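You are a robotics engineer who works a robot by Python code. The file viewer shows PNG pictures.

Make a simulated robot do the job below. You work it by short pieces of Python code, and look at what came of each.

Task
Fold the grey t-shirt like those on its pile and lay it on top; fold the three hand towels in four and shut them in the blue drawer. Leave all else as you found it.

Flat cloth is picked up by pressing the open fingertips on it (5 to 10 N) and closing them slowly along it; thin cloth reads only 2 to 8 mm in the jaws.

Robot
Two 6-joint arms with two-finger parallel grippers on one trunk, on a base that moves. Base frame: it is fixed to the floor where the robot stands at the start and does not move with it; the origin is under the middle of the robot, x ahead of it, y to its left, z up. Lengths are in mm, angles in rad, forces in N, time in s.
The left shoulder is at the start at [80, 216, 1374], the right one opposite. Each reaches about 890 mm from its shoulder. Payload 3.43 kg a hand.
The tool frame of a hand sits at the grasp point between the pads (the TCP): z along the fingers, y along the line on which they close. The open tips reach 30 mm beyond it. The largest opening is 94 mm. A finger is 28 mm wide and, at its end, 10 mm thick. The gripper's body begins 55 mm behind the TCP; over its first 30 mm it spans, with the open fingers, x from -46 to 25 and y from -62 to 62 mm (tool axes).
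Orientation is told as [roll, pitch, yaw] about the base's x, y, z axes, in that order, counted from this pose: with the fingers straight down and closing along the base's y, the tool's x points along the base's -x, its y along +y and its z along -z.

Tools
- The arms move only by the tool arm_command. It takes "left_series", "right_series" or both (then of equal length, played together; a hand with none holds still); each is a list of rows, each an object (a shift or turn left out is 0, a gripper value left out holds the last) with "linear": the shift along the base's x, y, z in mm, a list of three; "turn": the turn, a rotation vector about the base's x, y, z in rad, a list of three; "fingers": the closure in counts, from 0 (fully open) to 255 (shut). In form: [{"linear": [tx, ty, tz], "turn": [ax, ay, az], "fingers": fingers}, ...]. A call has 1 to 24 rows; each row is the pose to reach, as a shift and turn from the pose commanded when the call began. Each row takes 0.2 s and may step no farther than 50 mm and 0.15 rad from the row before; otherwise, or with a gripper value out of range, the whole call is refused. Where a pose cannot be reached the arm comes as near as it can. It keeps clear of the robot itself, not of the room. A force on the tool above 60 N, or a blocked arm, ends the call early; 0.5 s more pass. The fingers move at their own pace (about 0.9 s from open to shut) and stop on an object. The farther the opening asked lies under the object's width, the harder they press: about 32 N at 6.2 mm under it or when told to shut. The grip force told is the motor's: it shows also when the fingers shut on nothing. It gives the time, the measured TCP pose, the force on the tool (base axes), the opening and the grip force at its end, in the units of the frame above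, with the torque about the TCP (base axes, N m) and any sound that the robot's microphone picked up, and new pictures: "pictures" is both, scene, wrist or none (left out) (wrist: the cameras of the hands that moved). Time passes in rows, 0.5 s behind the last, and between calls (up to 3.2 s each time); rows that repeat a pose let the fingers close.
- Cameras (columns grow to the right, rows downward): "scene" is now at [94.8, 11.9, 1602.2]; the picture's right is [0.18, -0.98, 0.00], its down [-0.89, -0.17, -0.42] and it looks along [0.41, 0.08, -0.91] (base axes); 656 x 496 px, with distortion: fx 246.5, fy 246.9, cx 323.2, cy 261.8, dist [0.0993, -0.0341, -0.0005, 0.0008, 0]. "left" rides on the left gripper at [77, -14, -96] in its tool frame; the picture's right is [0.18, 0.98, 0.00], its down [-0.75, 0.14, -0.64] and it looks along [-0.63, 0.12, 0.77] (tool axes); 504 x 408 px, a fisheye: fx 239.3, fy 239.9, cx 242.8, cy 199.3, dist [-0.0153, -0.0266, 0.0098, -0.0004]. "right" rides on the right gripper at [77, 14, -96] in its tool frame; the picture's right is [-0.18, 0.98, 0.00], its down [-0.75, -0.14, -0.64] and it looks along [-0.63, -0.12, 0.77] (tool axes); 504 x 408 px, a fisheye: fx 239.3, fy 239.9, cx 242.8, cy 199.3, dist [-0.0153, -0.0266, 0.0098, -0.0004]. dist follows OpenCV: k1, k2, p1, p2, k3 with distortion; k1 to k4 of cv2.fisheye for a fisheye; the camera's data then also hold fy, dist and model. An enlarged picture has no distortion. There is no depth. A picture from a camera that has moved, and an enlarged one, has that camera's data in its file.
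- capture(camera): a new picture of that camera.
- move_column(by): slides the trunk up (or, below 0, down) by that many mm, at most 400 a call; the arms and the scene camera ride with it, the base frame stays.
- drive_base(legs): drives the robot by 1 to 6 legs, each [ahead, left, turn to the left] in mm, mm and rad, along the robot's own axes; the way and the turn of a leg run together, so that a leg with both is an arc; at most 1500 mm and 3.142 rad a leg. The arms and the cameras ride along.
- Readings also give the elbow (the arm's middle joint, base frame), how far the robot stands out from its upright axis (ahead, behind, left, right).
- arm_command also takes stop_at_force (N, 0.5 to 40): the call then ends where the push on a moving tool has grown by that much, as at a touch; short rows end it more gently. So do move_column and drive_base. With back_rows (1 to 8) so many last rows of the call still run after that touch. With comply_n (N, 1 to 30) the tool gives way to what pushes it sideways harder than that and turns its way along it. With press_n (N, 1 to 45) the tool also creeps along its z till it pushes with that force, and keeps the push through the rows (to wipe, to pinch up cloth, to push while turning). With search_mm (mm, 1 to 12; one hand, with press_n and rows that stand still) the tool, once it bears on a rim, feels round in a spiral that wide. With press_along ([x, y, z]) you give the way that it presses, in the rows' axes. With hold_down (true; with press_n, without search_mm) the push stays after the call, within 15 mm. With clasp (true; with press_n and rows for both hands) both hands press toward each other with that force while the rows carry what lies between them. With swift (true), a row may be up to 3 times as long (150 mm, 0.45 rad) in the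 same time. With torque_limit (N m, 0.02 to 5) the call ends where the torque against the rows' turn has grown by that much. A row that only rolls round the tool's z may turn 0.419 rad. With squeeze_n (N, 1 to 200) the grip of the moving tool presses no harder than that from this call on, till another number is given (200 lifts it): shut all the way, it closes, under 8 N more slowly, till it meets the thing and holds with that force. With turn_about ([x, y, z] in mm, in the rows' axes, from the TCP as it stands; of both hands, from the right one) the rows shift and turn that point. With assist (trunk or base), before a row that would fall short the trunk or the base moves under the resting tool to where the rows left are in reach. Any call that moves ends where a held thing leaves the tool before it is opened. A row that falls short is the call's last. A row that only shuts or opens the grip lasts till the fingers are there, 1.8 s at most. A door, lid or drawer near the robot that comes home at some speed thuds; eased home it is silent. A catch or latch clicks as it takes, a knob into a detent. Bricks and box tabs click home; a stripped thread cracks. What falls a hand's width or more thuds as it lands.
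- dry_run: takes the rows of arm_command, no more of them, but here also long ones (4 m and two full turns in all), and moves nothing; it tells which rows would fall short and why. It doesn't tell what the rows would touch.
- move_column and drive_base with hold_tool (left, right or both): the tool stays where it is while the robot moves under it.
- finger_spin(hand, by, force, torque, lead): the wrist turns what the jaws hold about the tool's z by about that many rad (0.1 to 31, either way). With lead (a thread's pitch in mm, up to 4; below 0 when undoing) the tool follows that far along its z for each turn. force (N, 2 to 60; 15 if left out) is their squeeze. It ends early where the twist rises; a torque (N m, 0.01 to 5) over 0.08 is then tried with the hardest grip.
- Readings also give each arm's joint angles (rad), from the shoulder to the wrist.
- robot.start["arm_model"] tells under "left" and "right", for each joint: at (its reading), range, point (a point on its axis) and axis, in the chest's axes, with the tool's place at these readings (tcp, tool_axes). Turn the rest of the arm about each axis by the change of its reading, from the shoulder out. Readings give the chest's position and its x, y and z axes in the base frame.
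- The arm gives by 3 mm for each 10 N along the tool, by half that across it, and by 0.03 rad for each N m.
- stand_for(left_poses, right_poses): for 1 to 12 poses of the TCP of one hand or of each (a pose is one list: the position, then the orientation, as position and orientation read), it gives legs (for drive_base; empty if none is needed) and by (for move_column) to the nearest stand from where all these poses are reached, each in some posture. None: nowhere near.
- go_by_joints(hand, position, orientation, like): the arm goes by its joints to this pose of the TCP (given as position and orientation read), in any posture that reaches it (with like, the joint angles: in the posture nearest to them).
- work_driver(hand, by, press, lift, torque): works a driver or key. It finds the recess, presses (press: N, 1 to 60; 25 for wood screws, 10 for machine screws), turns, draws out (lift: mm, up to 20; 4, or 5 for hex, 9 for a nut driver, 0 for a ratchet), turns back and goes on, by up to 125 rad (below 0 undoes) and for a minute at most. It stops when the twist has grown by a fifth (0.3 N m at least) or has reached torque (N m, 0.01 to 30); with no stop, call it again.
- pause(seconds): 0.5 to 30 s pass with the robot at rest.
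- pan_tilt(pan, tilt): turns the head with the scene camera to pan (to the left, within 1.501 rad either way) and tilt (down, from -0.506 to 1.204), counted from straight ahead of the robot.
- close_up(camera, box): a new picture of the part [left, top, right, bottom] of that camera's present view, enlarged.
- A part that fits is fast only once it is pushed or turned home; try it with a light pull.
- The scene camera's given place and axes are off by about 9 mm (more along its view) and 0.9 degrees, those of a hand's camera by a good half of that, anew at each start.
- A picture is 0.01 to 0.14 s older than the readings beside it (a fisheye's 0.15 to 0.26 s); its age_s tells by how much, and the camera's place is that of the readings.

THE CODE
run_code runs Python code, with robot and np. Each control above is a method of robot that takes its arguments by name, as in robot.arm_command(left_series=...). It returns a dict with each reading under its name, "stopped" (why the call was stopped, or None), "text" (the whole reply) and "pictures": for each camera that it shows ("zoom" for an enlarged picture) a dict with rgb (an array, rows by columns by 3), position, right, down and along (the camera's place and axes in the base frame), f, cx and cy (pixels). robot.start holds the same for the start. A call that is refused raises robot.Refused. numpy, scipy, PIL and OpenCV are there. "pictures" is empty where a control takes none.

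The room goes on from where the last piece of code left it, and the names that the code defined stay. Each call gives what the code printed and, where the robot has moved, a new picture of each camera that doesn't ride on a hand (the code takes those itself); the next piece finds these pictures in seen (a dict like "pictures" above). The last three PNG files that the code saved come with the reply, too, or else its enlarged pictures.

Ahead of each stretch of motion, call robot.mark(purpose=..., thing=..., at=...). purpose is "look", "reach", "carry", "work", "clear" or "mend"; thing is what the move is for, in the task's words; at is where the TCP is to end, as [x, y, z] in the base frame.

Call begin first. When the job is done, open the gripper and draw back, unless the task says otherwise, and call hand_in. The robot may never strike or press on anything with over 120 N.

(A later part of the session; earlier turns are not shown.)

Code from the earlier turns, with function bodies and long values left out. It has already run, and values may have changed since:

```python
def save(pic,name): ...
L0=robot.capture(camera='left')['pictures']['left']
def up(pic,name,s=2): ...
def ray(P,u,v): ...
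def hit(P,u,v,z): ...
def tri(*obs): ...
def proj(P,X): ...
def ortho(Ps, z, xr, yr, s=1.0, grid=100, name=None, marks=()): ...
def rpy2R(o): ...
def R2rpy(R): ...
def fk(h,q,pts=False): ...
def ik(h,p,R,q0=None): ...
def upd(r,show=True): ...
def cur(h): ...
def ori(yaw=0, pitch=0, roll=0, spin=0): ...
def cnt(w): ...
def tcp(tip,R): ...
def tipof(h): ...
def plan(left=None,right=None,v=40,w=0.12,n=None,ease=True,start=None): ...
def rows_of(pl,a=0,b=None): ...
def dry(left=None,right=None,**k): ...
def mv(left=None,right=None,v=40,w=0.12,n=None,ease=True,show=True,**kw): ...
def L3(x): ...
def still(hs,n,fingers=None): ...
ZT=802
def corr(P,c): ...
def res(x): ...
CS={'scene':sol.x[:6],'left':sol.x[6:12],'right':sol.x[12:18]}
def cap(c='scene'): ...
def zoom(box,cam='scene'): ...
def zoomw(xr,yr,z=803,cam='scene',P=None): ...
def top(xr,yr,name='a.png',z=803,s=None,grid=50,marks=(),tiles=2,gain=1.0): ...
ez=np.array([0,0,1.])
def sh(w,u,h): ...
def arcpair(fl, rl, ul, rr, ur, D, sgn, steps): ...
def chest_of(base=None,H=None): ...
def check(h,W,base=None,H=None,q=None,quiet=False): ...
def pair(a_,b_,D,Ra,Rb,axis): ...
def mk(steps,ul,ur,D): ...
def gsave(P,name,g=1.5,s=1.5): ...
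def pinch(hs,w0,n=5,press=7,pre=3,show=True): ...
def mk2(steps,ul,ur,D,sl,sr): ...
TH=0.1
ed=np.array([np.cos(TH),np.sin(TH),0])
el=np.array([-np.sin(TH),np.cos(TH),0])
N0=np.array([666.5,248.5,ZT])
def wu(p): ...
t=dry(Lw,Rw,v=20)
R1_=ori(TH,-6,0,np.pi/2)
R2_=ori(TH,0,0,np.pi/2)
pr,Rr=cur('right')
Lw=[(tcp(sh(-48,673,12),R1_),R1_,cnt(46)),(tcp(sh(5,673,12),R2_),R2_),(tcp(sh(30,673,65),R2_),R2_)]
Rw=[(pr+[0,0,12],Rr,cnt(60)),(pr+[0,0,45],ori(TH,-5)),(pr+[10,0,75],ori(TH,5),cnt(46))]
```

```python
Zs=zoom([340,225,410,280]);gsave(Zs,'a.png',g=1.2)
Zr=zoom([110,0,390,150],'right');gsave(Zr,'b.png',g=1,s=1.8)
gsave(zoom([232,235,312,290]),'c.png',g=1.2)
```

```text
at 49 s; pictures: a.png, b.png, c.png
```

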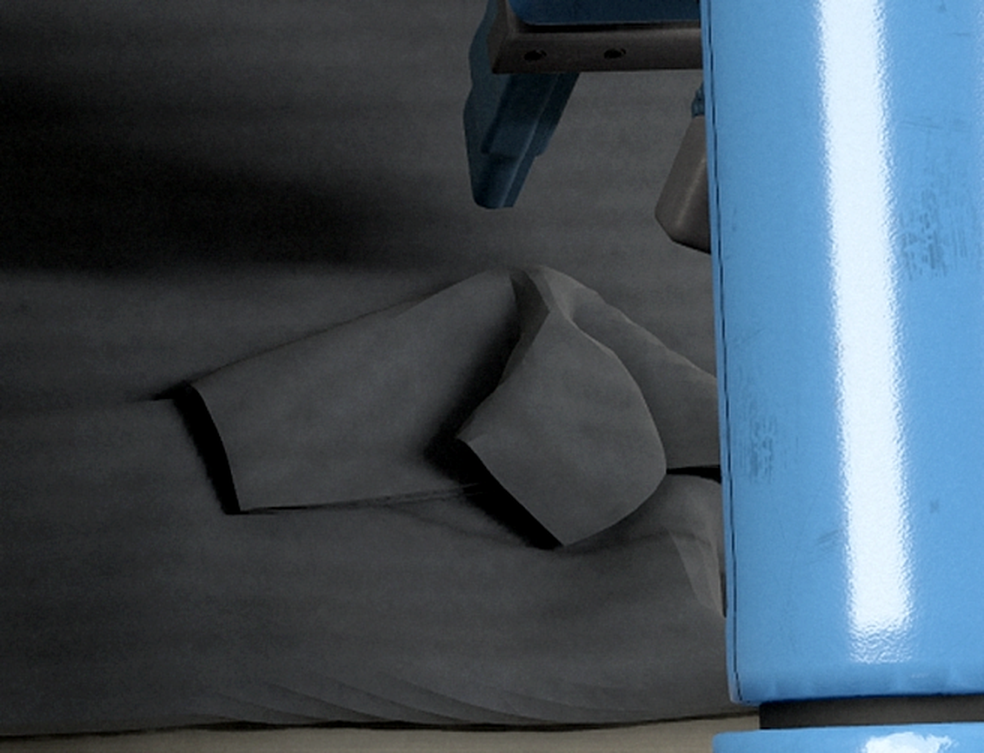

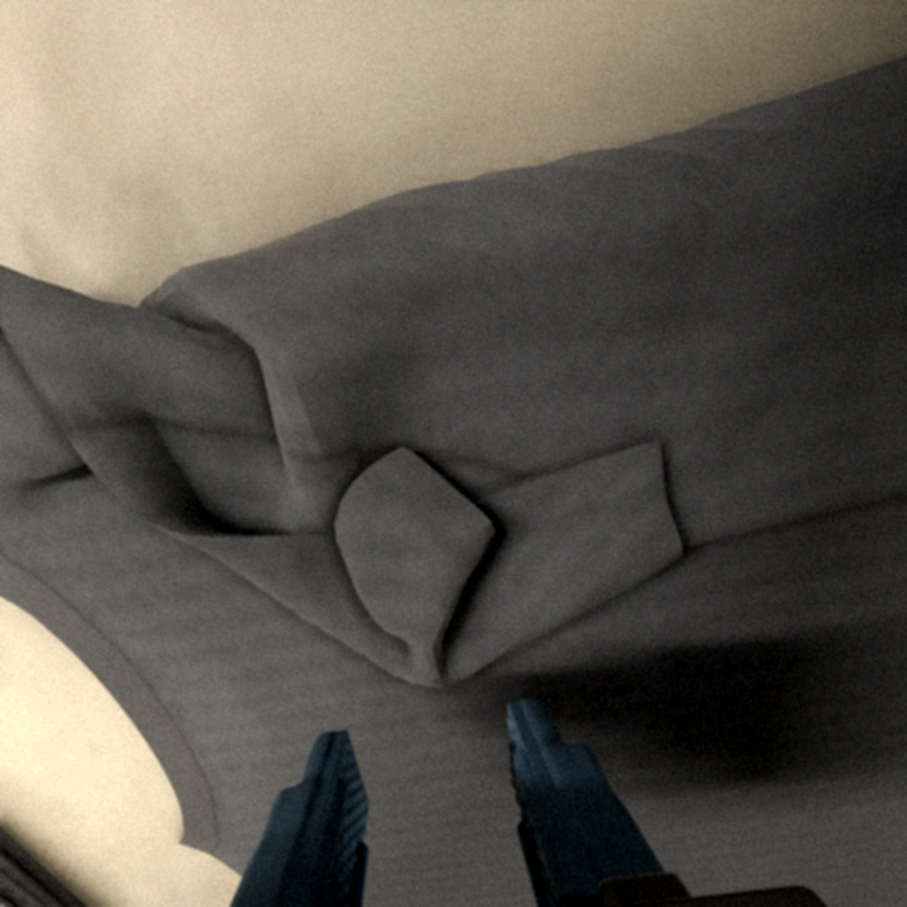

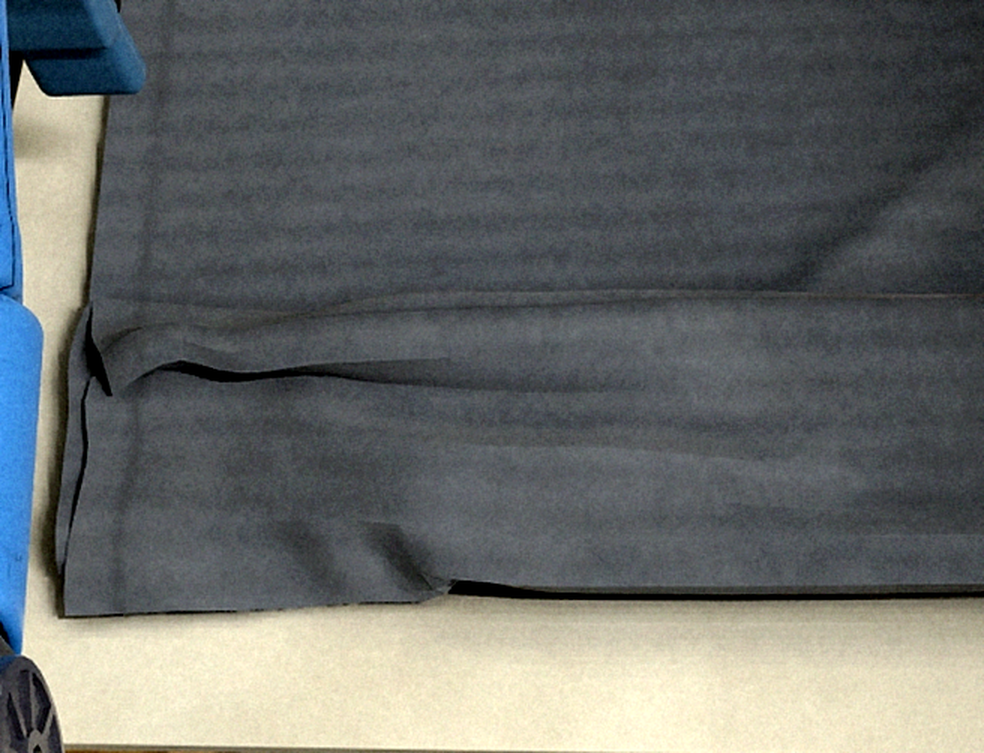

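```python
for nm,(u1,v1),(u2,v2) in [('corner',(458,437),(497,528)),('tip',(563,546),(403,447)),('cuff',(238,511),(660,441)),('arm',(190,383),(686,550)),('root',(540,268),(432,685))]:
    print(nm,tri((Zs,u1/1.5,v1/1.5),(Zr,u2/1.8,v2/1.8)))
Lc=cap('left')
# earlier left picture of the base (at 464.5,875,881, yaw 1.669)
def handcam(h,p,o):
    R=rpy2R(o);s=1 if h=='left' else -1
    P=dict(L0);P['position']=np.array(p)+R@np.array([77,-14*s,-96.]);P['right']=R@np.array([.1840*s,.9829,0]);P['down']=R@np.array([-.7535,.1413*s,-.642]);P['along']=R@np.array([-.631,.1186*s,.7667]);return corr(P,CS[h])
Pa=handcam('left',[464.5,875,881.1],[0.004,-0.002,1.669]);Pb=handcam('left',[435.2,891.3,886.2],[0.005,0,1.662]);Pc=handcam('left',[541.1,913.9,841.9],[0.346,0.002,1.672])
for z in (150,200,250,300):
    print(z,'strut foot',hit(Pa,638/2,63/2,z).round(),'col',hit(Pa,815/2,50/2,z).round(),hit(Pa,803/2,118/2,z).round(),'rear strut',hit(Pa,818/2,178/2,z).round(),'edge',hit(Pa,735/2,196/2,z).round(),hit(Pa,622/2,90/2,z).round())
print(tri((Pa,713/2,115/2),(Pb,700/2,99/2)),tri((Pa,713/2,115/2),(Pc,757/2,119/2)))
```

```text
corner (array([580.2, 449.1, 831.6]), [0.8, 0.8])
tip (array([558.6, 419.2, 814.7]), [0.7, 0.7])
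cuff (array([563.3, 504.1, 814.7]), [0.8, 0.8])
arm (array([593.7, 518. , 826.6]), [0.0, 0.0])
root (array([636.8, 424.6, 826.2]), [0.8, 0.8])
150 strut foot [238. 698. 150.] col [-82. 467. 150.] [-114.  623.  150.] rear strut [-213.  717.  150.] edge [-42. 850. 150.] [247. 758. 150.]
200 strut foot [253. 704. 200.] col [-48. 487. 200.] [-78. 633. 200.] rear strut [-171.  722.  200.] edge [-10. 847. 200.] [261. 760. 200.]
250 strut foot [268. 710. 250.] col [-14. 507. 250.] [-42. 644. 250.] rear strut [-129.  726.  250.] edge [ 21. 844. 250.] [275. 762. 250.]
300 strut foot [282. 716. 300.] col [ 20. 527. 300.] [ -6. 654. 300.] rear strut [-87. 731. 300.] edge [ 53. 841. 300.] [290. 765. 300.]
(array([ 91.1, 728.3, 187.2]), [0.6, 0.6]) (array([362.8, 785.8, 743.7]), [9.9, 9.9])
at 49 s; pictures: none, as the robot has not moved
```

```python
robot.mark(purpose='mend',thing='grey t-shirt, take the bunched sleeve tip',at=[565,421,841])
mv(None,[([572,421,885],ori(TH),cnt(68)),([565,421,841],ori(TH))],v=25,show=False)
gsave(zoom([130,60,370,240],'right'),'a.png',g=1,s=1.8)
upd(robot.arm_command(right_series=[{'linear':[0,0,0],'fingers':f} for f in (150,210,255,255)]))
gsave(zoom([130,60,370,240],'right'),'b.png',g=1,s=1.8)
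```

```text
t=58.1 stop=None base=[58.5, 591.2, 0.076] chest=[58.0, 588.6, 1374.1]
 left: p=[629.8, 920.6, 897.0] o=[0.007, 0.002, 1.672] F=[-0.1, -0.2, -0.7] w=45.6 g=0.0 q=[0.14, 0.49, 0.0, 1.29, 0.002, -1.789, 1.457]
 right: p=[565.3, 420.3, 841.3] o=[-0.002, -0.002, 0.098] F=[0.7, -0.7, 1.0] w=7.2 g=5.7 q=[-0.023, 0.159, 0.0, 1.602, -0.002, -1.761, 0.0]
 left_mean force: [-0.16, -0.14, -0.55]
 right_mean force: [0.63, -0.48, 0.88]
 right joints allow a turn about the tool's z of: [2.967, -2.967]
at 58 s; pictures: scene, a.png, b.png
```

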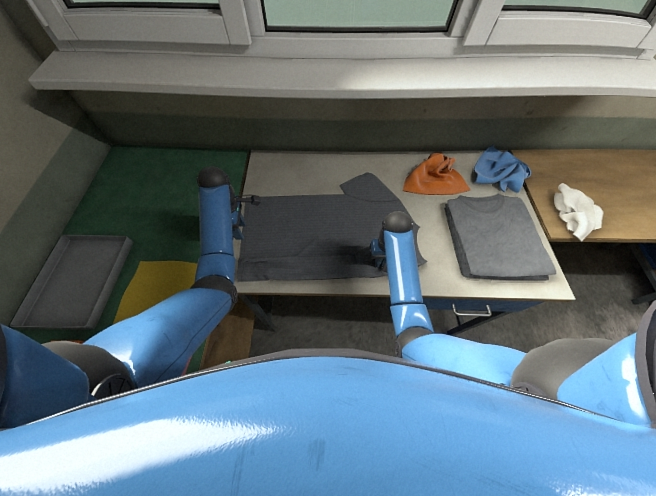

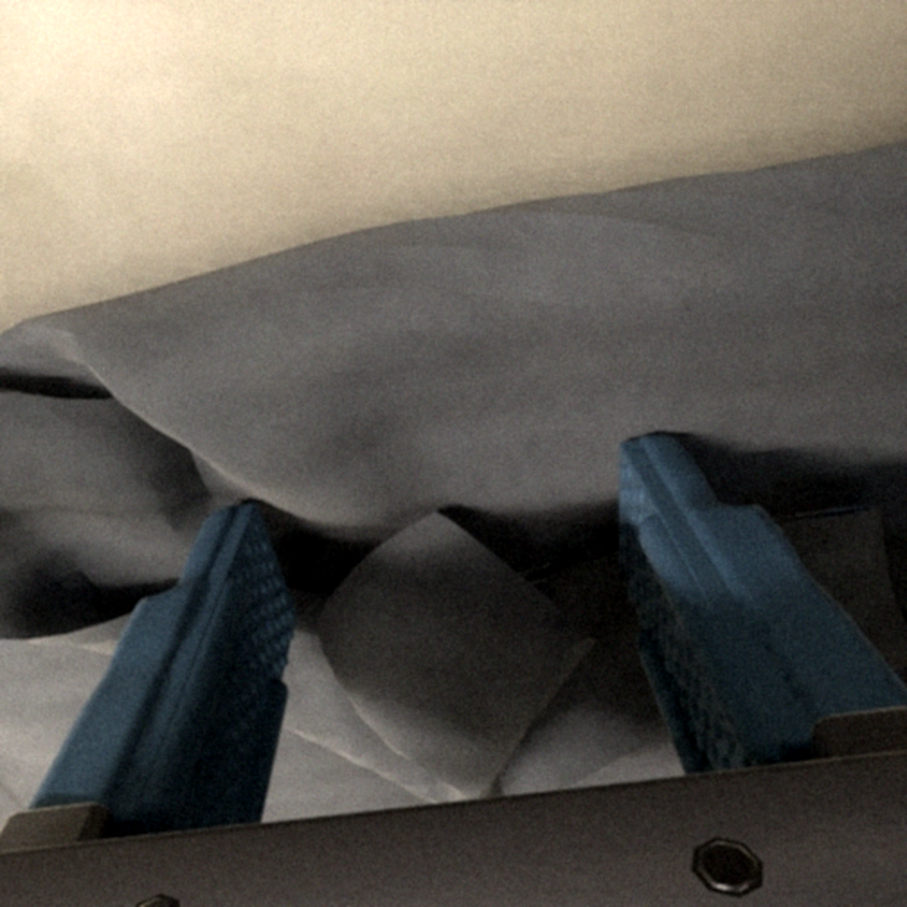

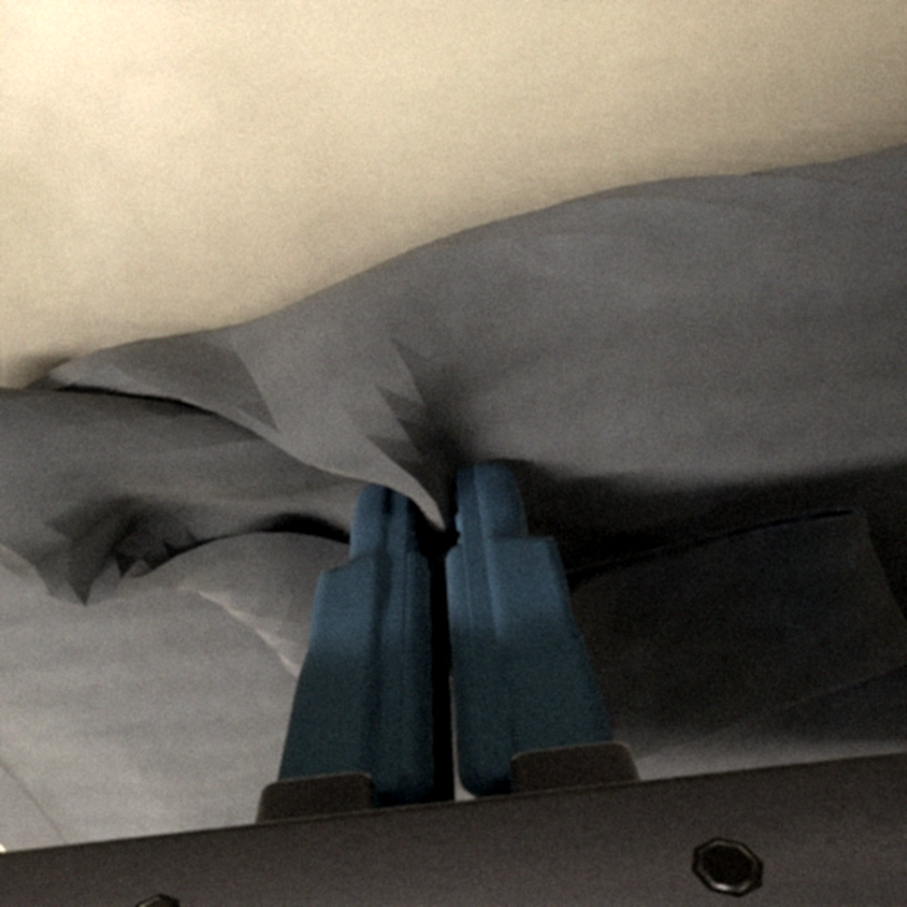

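```python
robot.mark(purpose='mend',thing='grey t-shirt, let the pleat go',at=[572,405,885])
mv(None,[([562,406,843],ori(TH))],v=15,show=False)
upd(robot.arm_command(right_series=[{'linear':[0,0,0],'fingers':cnt(40)}]),False)
mv(None,[([563,406,870],ori(TH)),([600,412,915],ori(TH,4))],v=25)
Zr=zoom([90,0,390,200],'right');gsave(Zr,'b.png',g=1,s=1.8)
Zs=zoom([340,215,420,285]);gsave(Zs,'a.png',g=1.2)
```

```text
t=61.5 stop=None base=[58.5, 591.2, 0.076] chest=[58.1, 588.5, 1374.1]
 left: p=[629.8, 920.6, 897.0] o=[0.007, 0.002, 1.672] F=[0.2, -0.2, -0.5] w=45.6 g=0.1 q=[0.14, 0.49, 0.0, 1.29, 0.002, -1.789, 1.457]
 right: p=[599.5, 411.8, 915.2] o=[-0.002, -0.07, 0.096] F=[-0.9, -0.1, -0.9] w=40.2 g=0.1 q=[0.003, 0.248, 0.0, 1.717, 0.0, -1.895, -0.024]
 right joints allow a turn about the tool's z of: [2.967, -2.967]
at 61 s; pictures: scene, b.png, a.png
```

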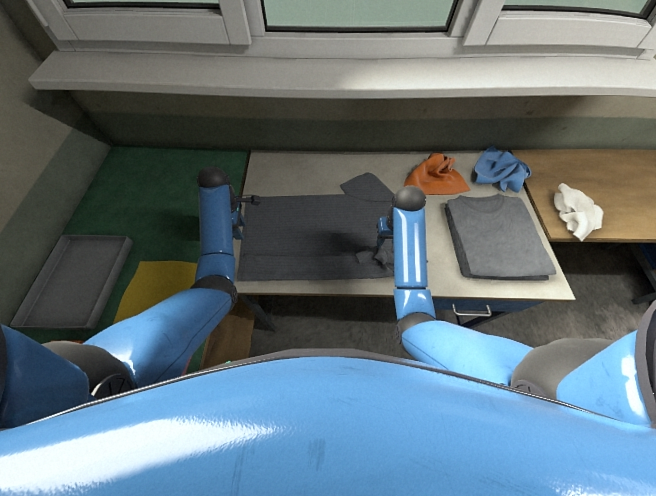

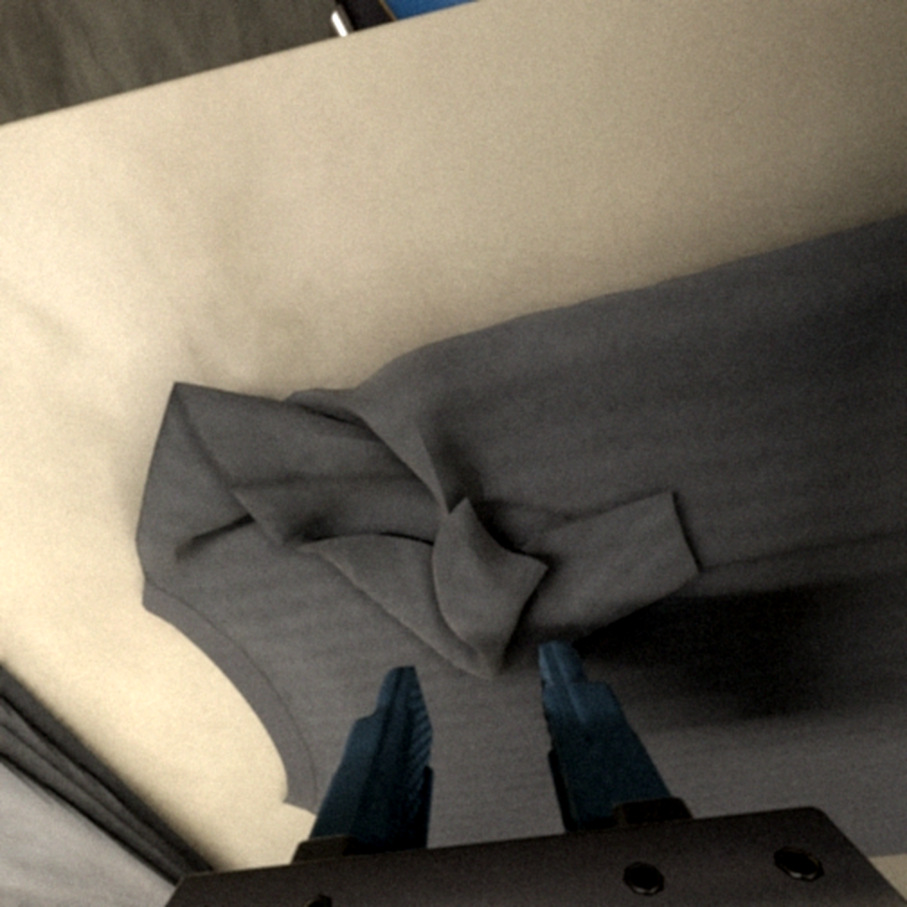

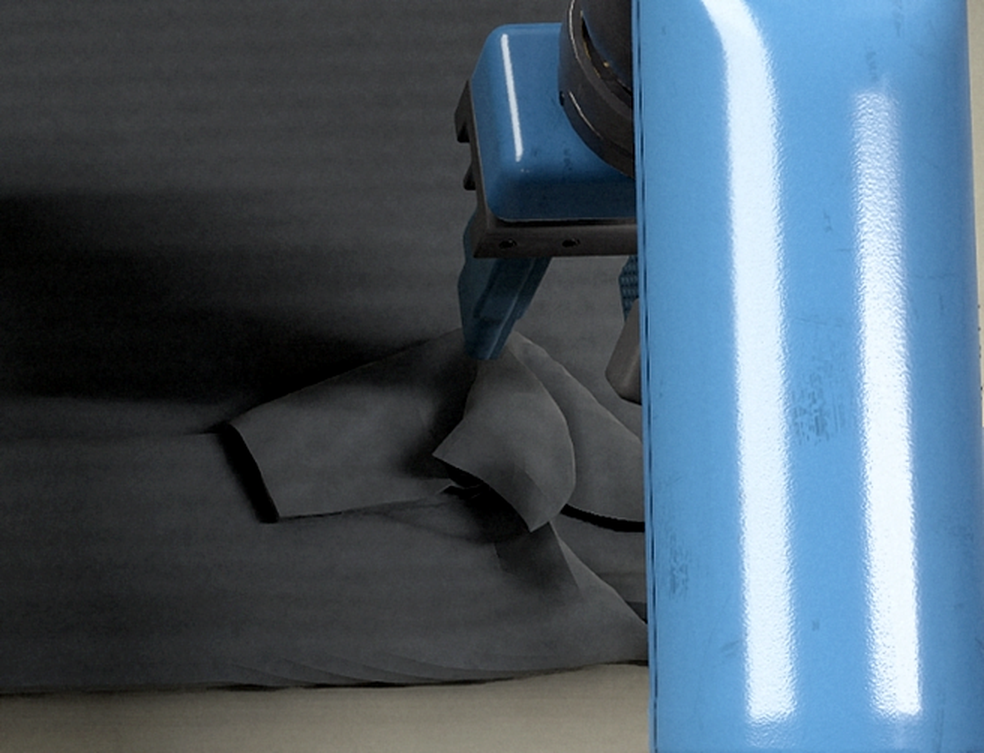

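```python
for nm,(u1,v1),(u2,v2) in [('corner',(433,456),(547,566)),('tip',(531,530),(467,497)),('cuff',(277,518),(672,491)),('arm',(230,423),(699,570)),('pleat',(578,590),(421,447)),('side',(575,470),(433,560))]:
    print(nm,tri((Zs,u1/1.5,v1/1.5),(Zr,u2/1.8,v2/1.8)))
_=ortho([cap('right'),Zr],806,(460,700),(200,560),3,grid=20,name='a.png',marks=[sh(-133,u,0) for u in range(0,720,25)])
```

```text
corner (array([578.3, 442.2, 831.9]), [0.4, 0.4])
tip (array([551.5, 411.6, 834.4]), [0.2, 0.2])
cuff (array([558.8, 491.9, 818.2]), [0.4, 0.4])
arm (array([588.2, 508.4, 826.1]), [0.6, 0.6])
pleat (array([536.8, 395.4, 822.9]), [1.1, 1.1])
side (array([569.5, 397.9, 843.1]), [0.5, 0.5])
at 61 s; pictures: a.png
```

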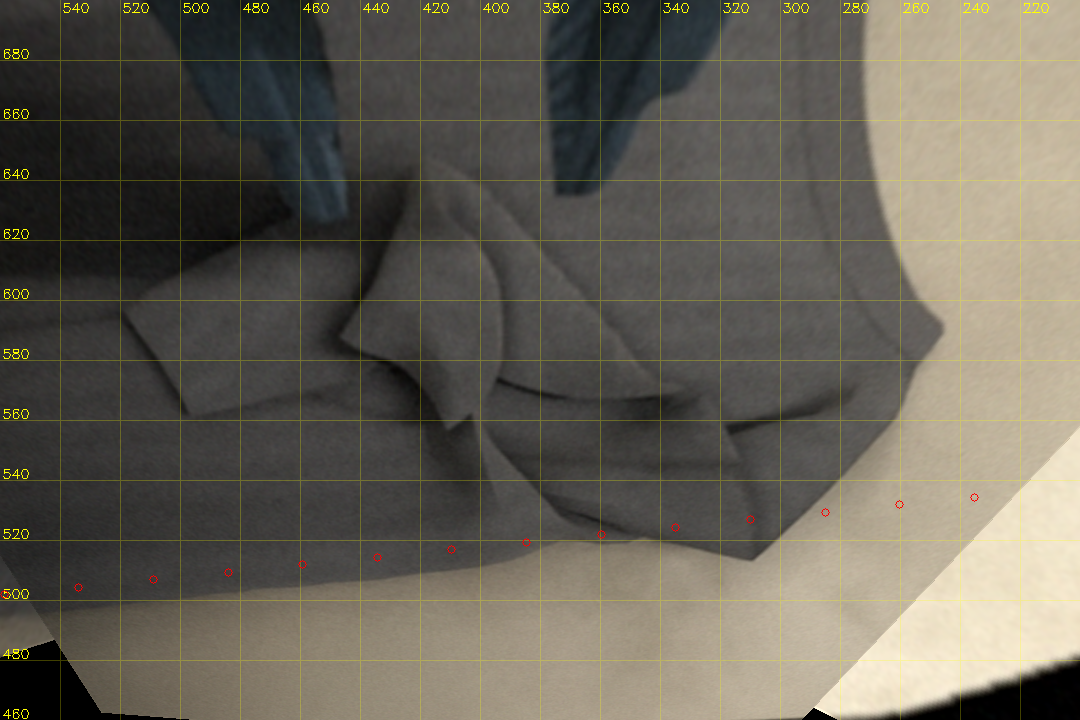

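```python
robot.mark(purpose='mend',thing='grey t-shirt, take the sleeve tip',at=[578,420,853])
mv(None,[([582,419,885],ori(TH),cnt(62)),([578,420,853],ori(TH))],v=22,show=False)
upd(robot.arm_command(right_series=[{'linear':[0,0,0],'fingers':f} for f in (180,255,255)]),False)
gsave(zoom([130,60,370,240],'right'),'a.png',g=1,s=1.8)
mv(None,[([578,420,895],ori(TH,3))],v=20)
gsave(zoom([90,20,390,240],'right'),'b.png',g=1,s=1.8)
gsave(zoom([340,215,420,285]),'c.png',g=1.2)
```

```text
t=70.3 stop=None base=[58.5, 591.2, 0.076] chest=[58.2, 588.6, 1374.1]
 left: p=[629.9, 920.6, 897.0] o=[0.007, 0.002, 1.672] F=[0.6, -0.1, -0.2] w=45.6 g=0.2 q=[0.14, 0.49, 0.0, 1.29, 0.002, -1.789, 1.457]
 right: p=[578.3, 420.5, 894.7] o=[0.002, -0.051, 0.105] F=[-0.4, -0.6, -1.1] w=7.5 g=3.1 q=[-0.019, 0.19, 0.0, 1.731, 0.003, -1.871, -0.009]
 right joints allow a turn about the tool's z of: [2.967, -2.967]
at 71 s; pictures: scene, a.png, b.png, c.png
```

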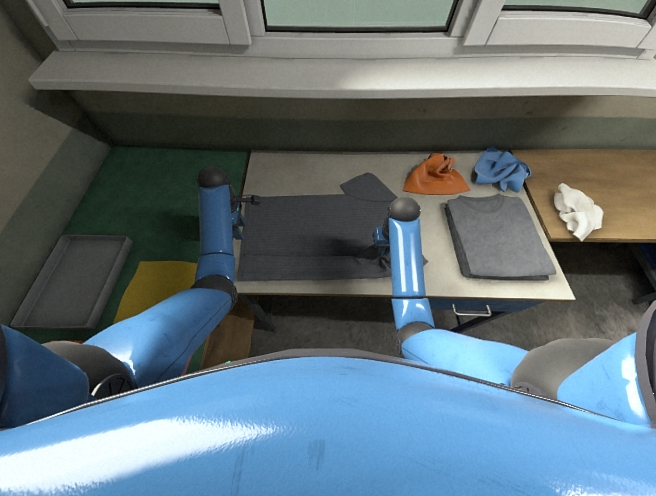

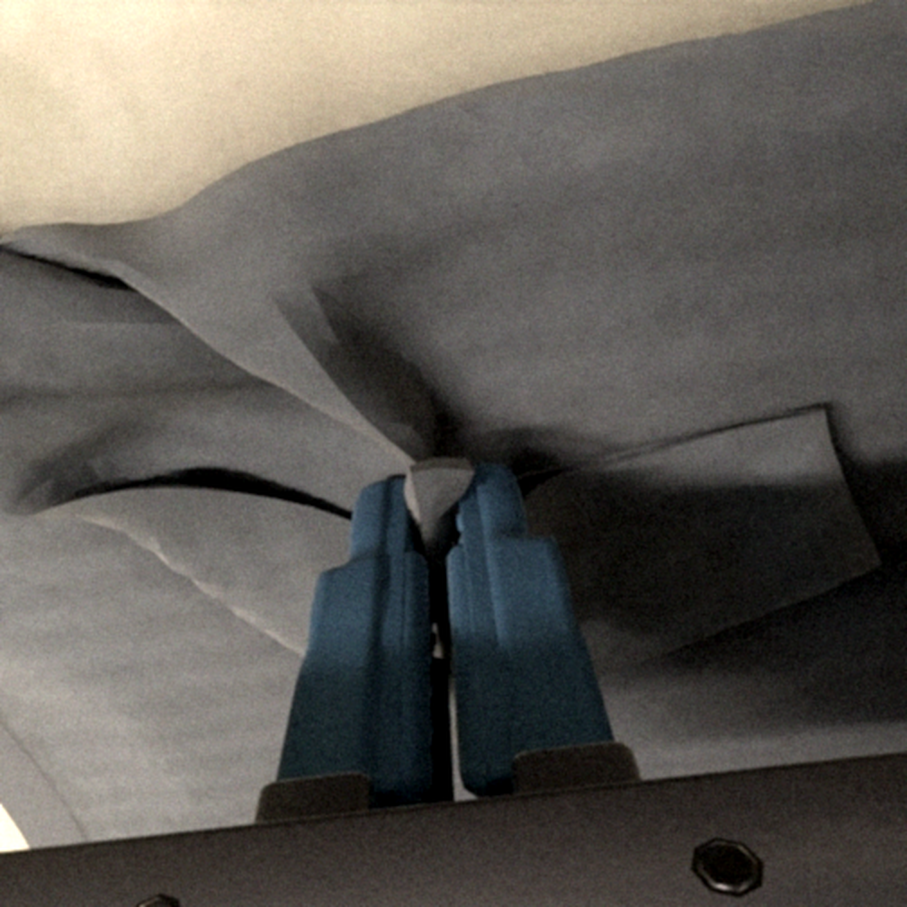

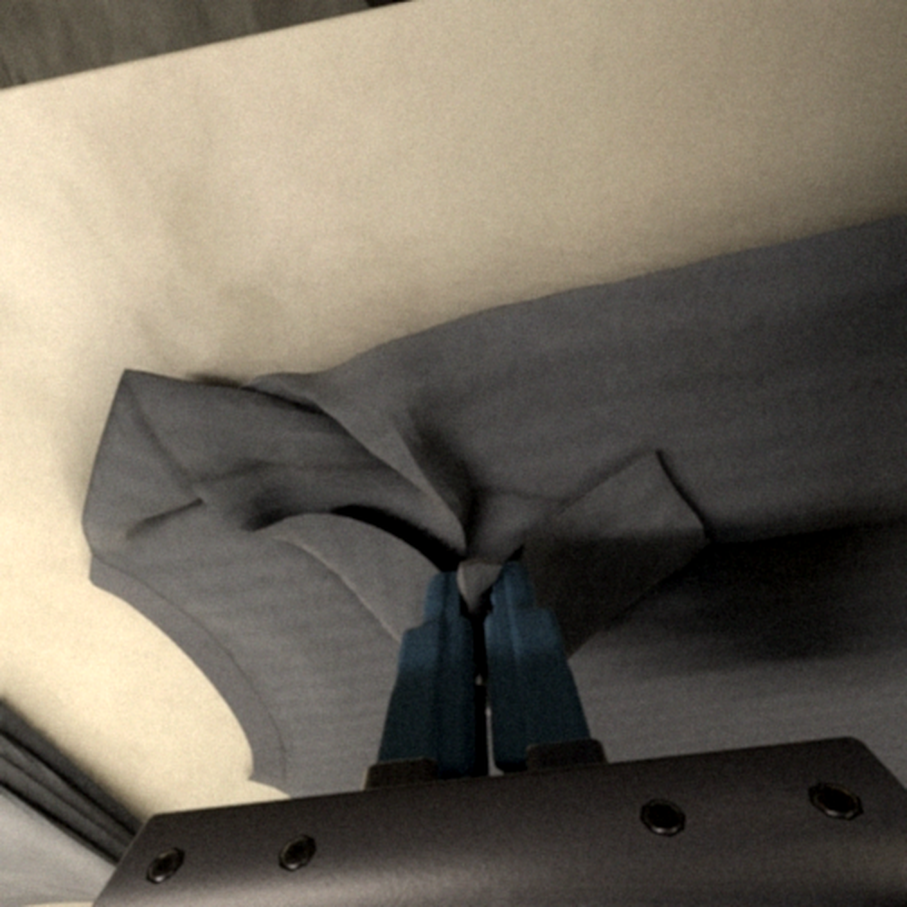

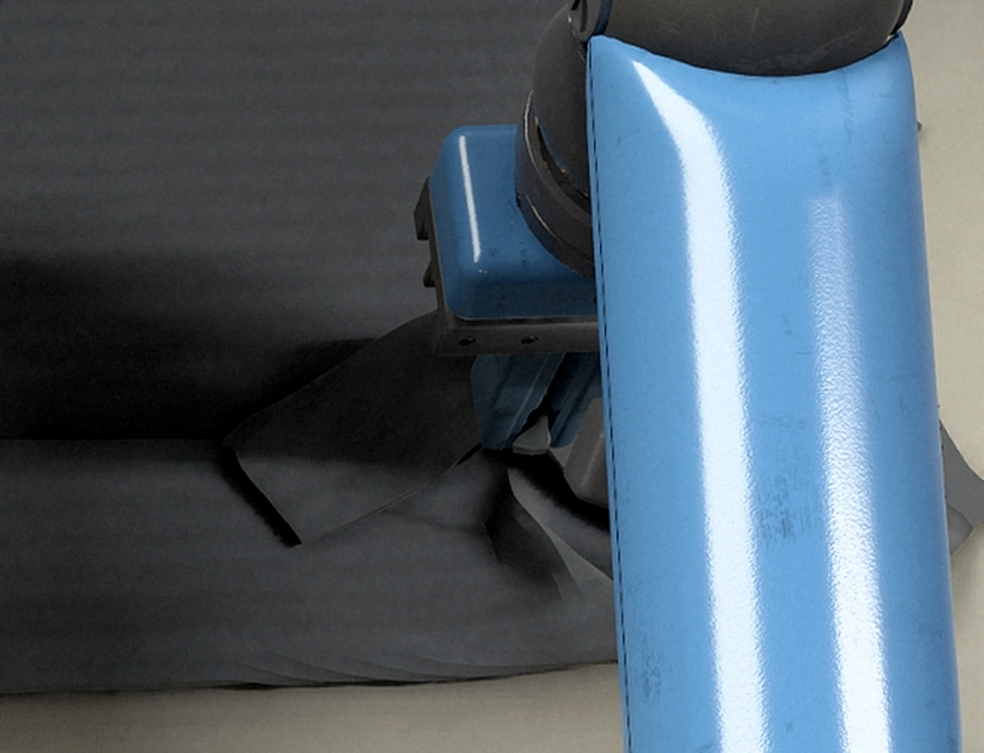

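```python
def W(w,u,h,pitch=0,spin=0,f=None,roll=0):
    R=ori(TH,pitch,roll,spin);return (tcp(sh(w,u,h),R),R,f)
Rw=[W(-140,170,125,14),W(-240,160,148,22)]
t=dry(None,Rw,v=28)
if 'every row' in t:
    robot.mark(purpose='mend',thing='grey t-shirt, lift the sleeve to smooth the shoulder',at=L3(Rw[-1][0]))
    mv(None,Rw,v=28)
    gsave(zoom([60,60,420,280],'right'),'b.png',g=1,s=1.8)
    Ps=top((350,1100),(150,1050),'a.png',gain=1.4,marks=[sh(-133,u,0) for u in range(0,720,50)])
```

```text
9 rows: every row is in reach
t=72.9 stop=None base=[58.5, 591.2, 0.077] chest=[58.2, 588.6, 1374.1]
 left: p=[629.9, 920.7, 897.0] o=[0.007, 0.002, 1.672] F=[-0.2, -0.5, -0.3] w=45.6 g=0.0 q=[0.14, 0.49, 0.0, 1.29, 0.002, -1.789, 1.457]
 right: p=[401.5, 382.2, 976.5] o=[0.005, -0.384, 0.098] F=[1.3, 0.4, 0.4] w=7.5 g=3.4 q=[0.11, -0.431, 0.0, 2.562, 0.056, -1.751, -0.113]
 right joints allow a turn about the tool's z of: [0.0, 0.0]
at 73 s; pictures: scene, b.png, a.png
```

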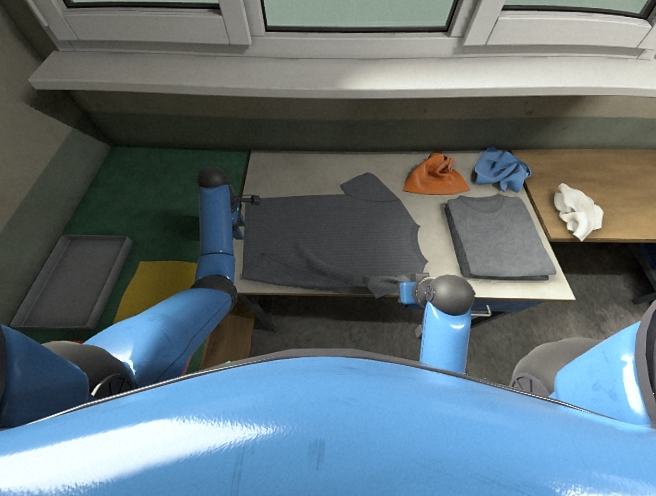

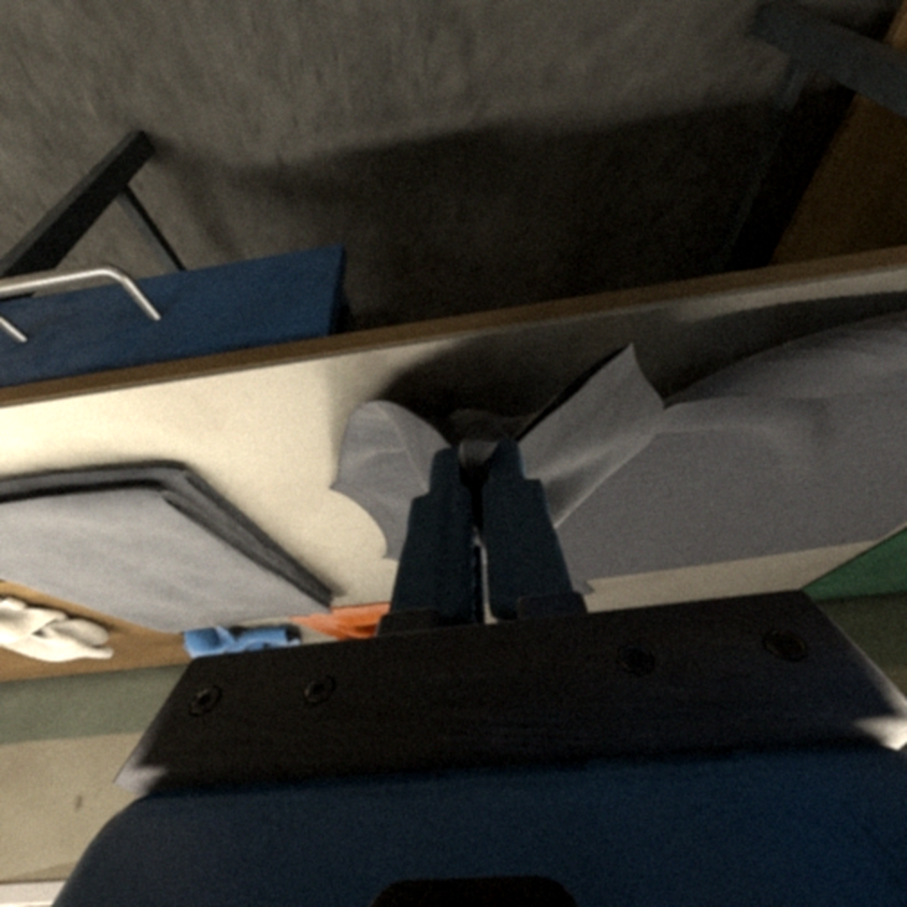

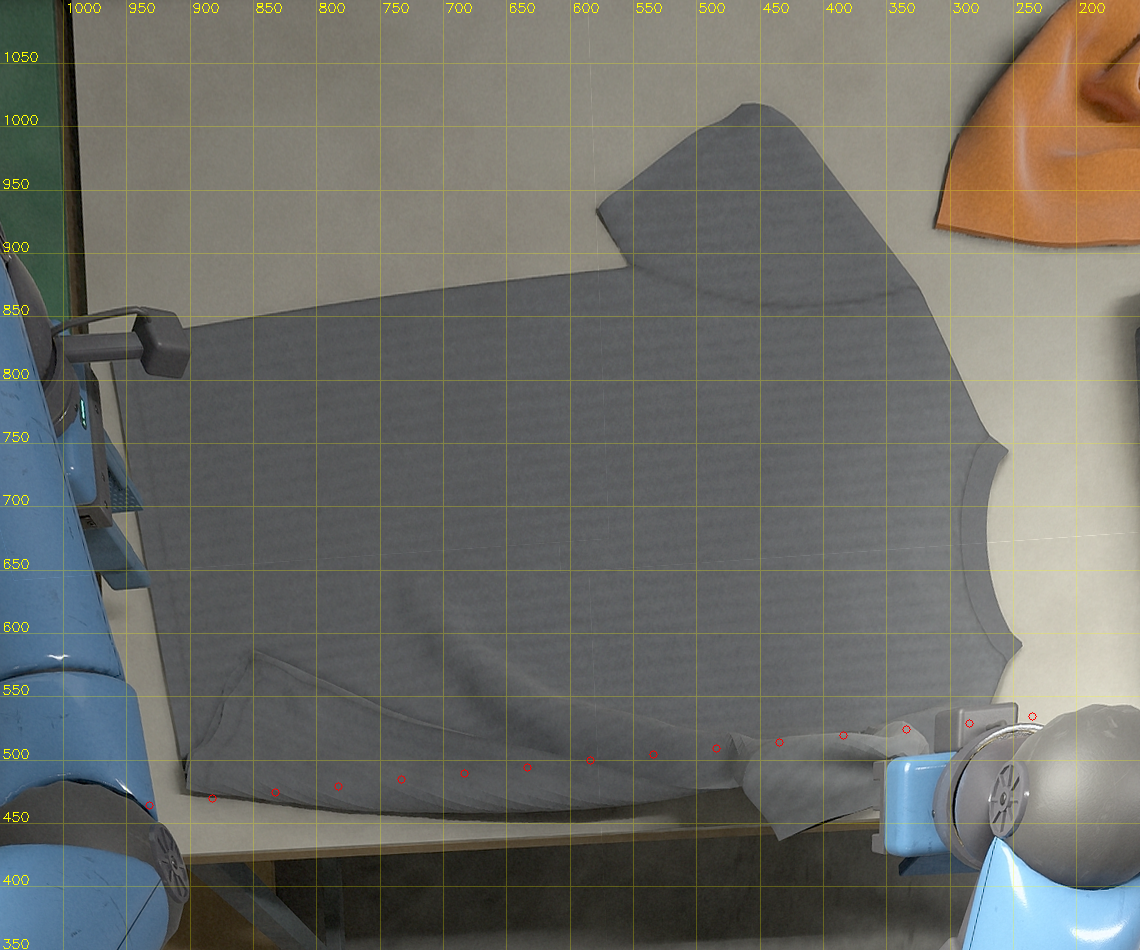

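```python
Rw=[W(-165,184,150,20,-0.4),W(-70,190,138,14,-1.0),W(5,190,90,0,-1.57)]
t=dry(None,Rw,v=28)
if 'every row' in t:
    robot.mark(purpose='work',thing='grey t-shirt, fold the near sleeve in',at=L3(Rw[-1][0]))
    mv(None,Rw,v=28)
    gsave(cap('right'),'b.png',g=1,s=2)
    Ps=top((350,1100),(150,1050),'a.png',gain=1.4,marks=[sh(-133,u,0) for u in range(0,720,50)])
```

```text
16 rows: every row is in reach
t=76.7 stop=None base=[58.5, 591.2, 0.076] chest=[58.3, 588.6, 1374.1]
 left: p=[629.9, 920.6, 896.9] o=[0.007, 0.002, 1.672] F=[-0.3, -0.4, -0.2] w=45.6 g=0.1 q=[0.14, 0.49, 0.0, 1.29, 0.002, -1.789, 1.457]
 right: p=[650.9, 438.6, 923.5] o=[-0.002, -0.005, -1.469] F=[-0.5, 1.1, 0.5] w=5.4 g=32.1 q=[-0.044, 0.44, 0.0, 1.457, -0.005, -1.899, 1.588]
 right joints allow a turn about the tool's z of: [1.396, -4.538]
at 77 s; pictures: scene, b.png, a.png
```

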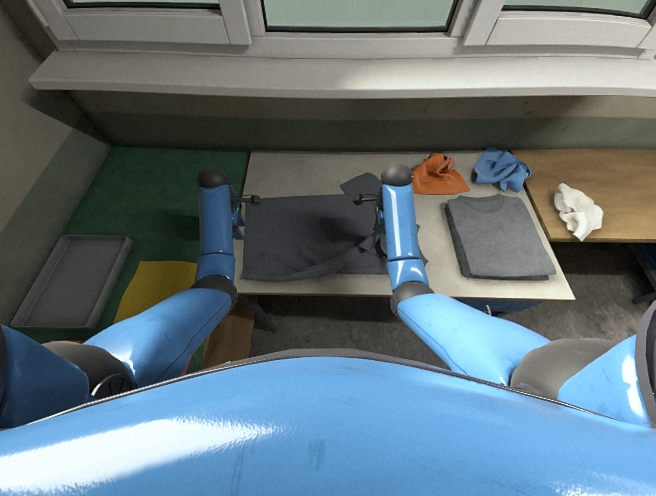

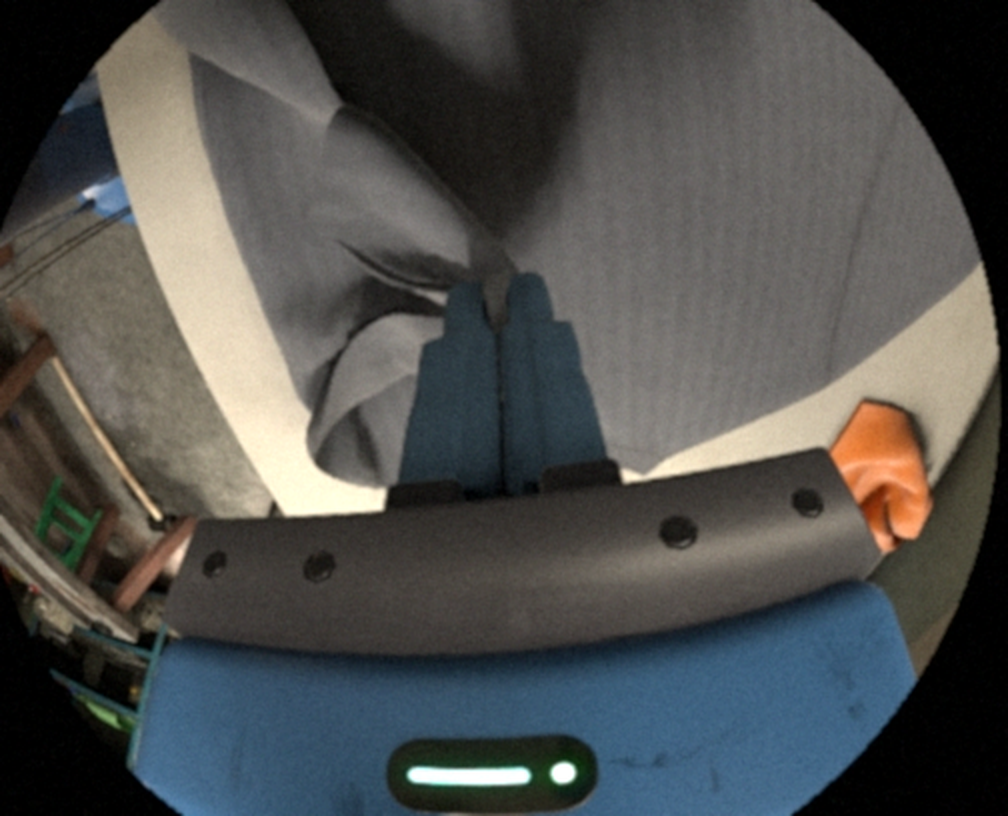

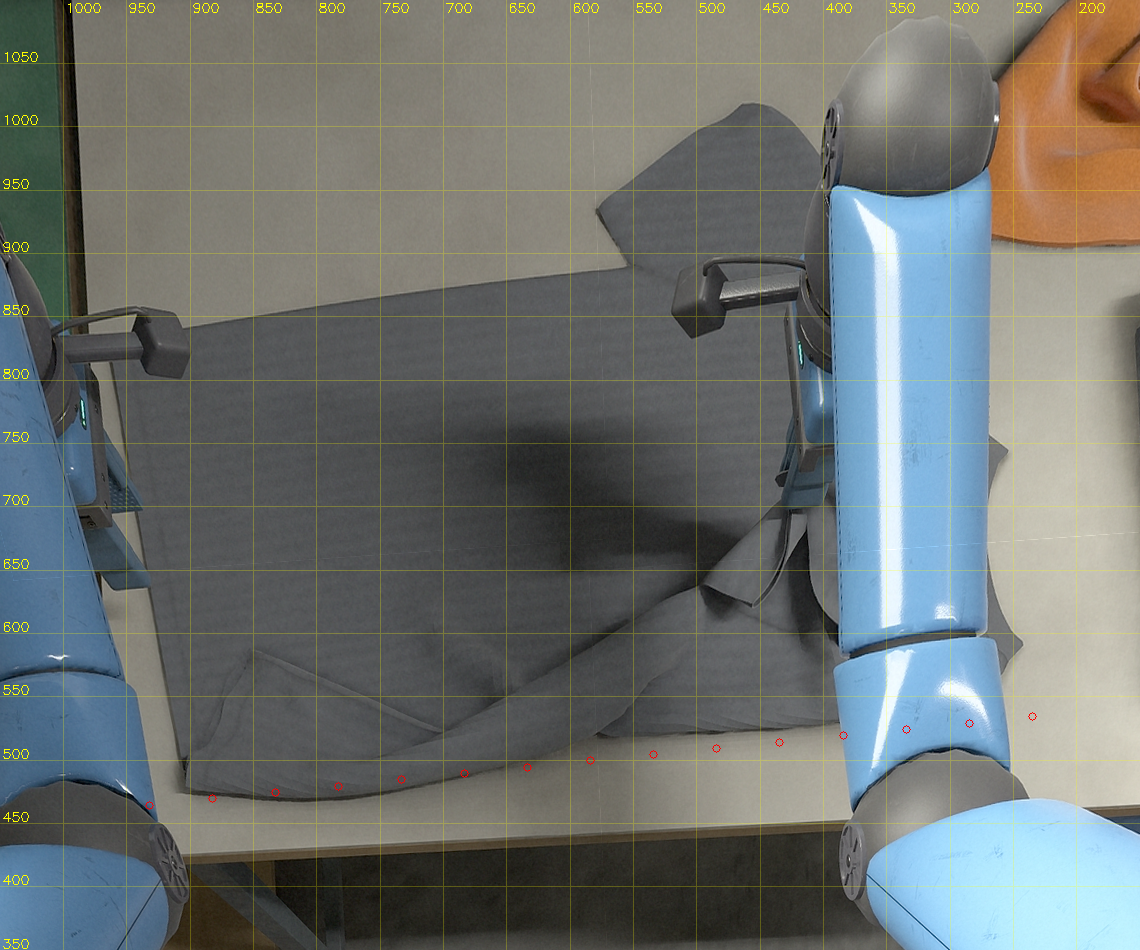

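```python
Zl=zoom([230,0,430,170],'left');gsave(Zl,'b.png',g=1,s=1.8)
Zs=zoom([235,235,315,295]);gsave(Zs,'a.png',g=1.2)
gsave(zoom([305,215,405,290]),'c.png',g=1.2)
```

```text
at 77 s; pictures: b.png, a.png, c.png
```

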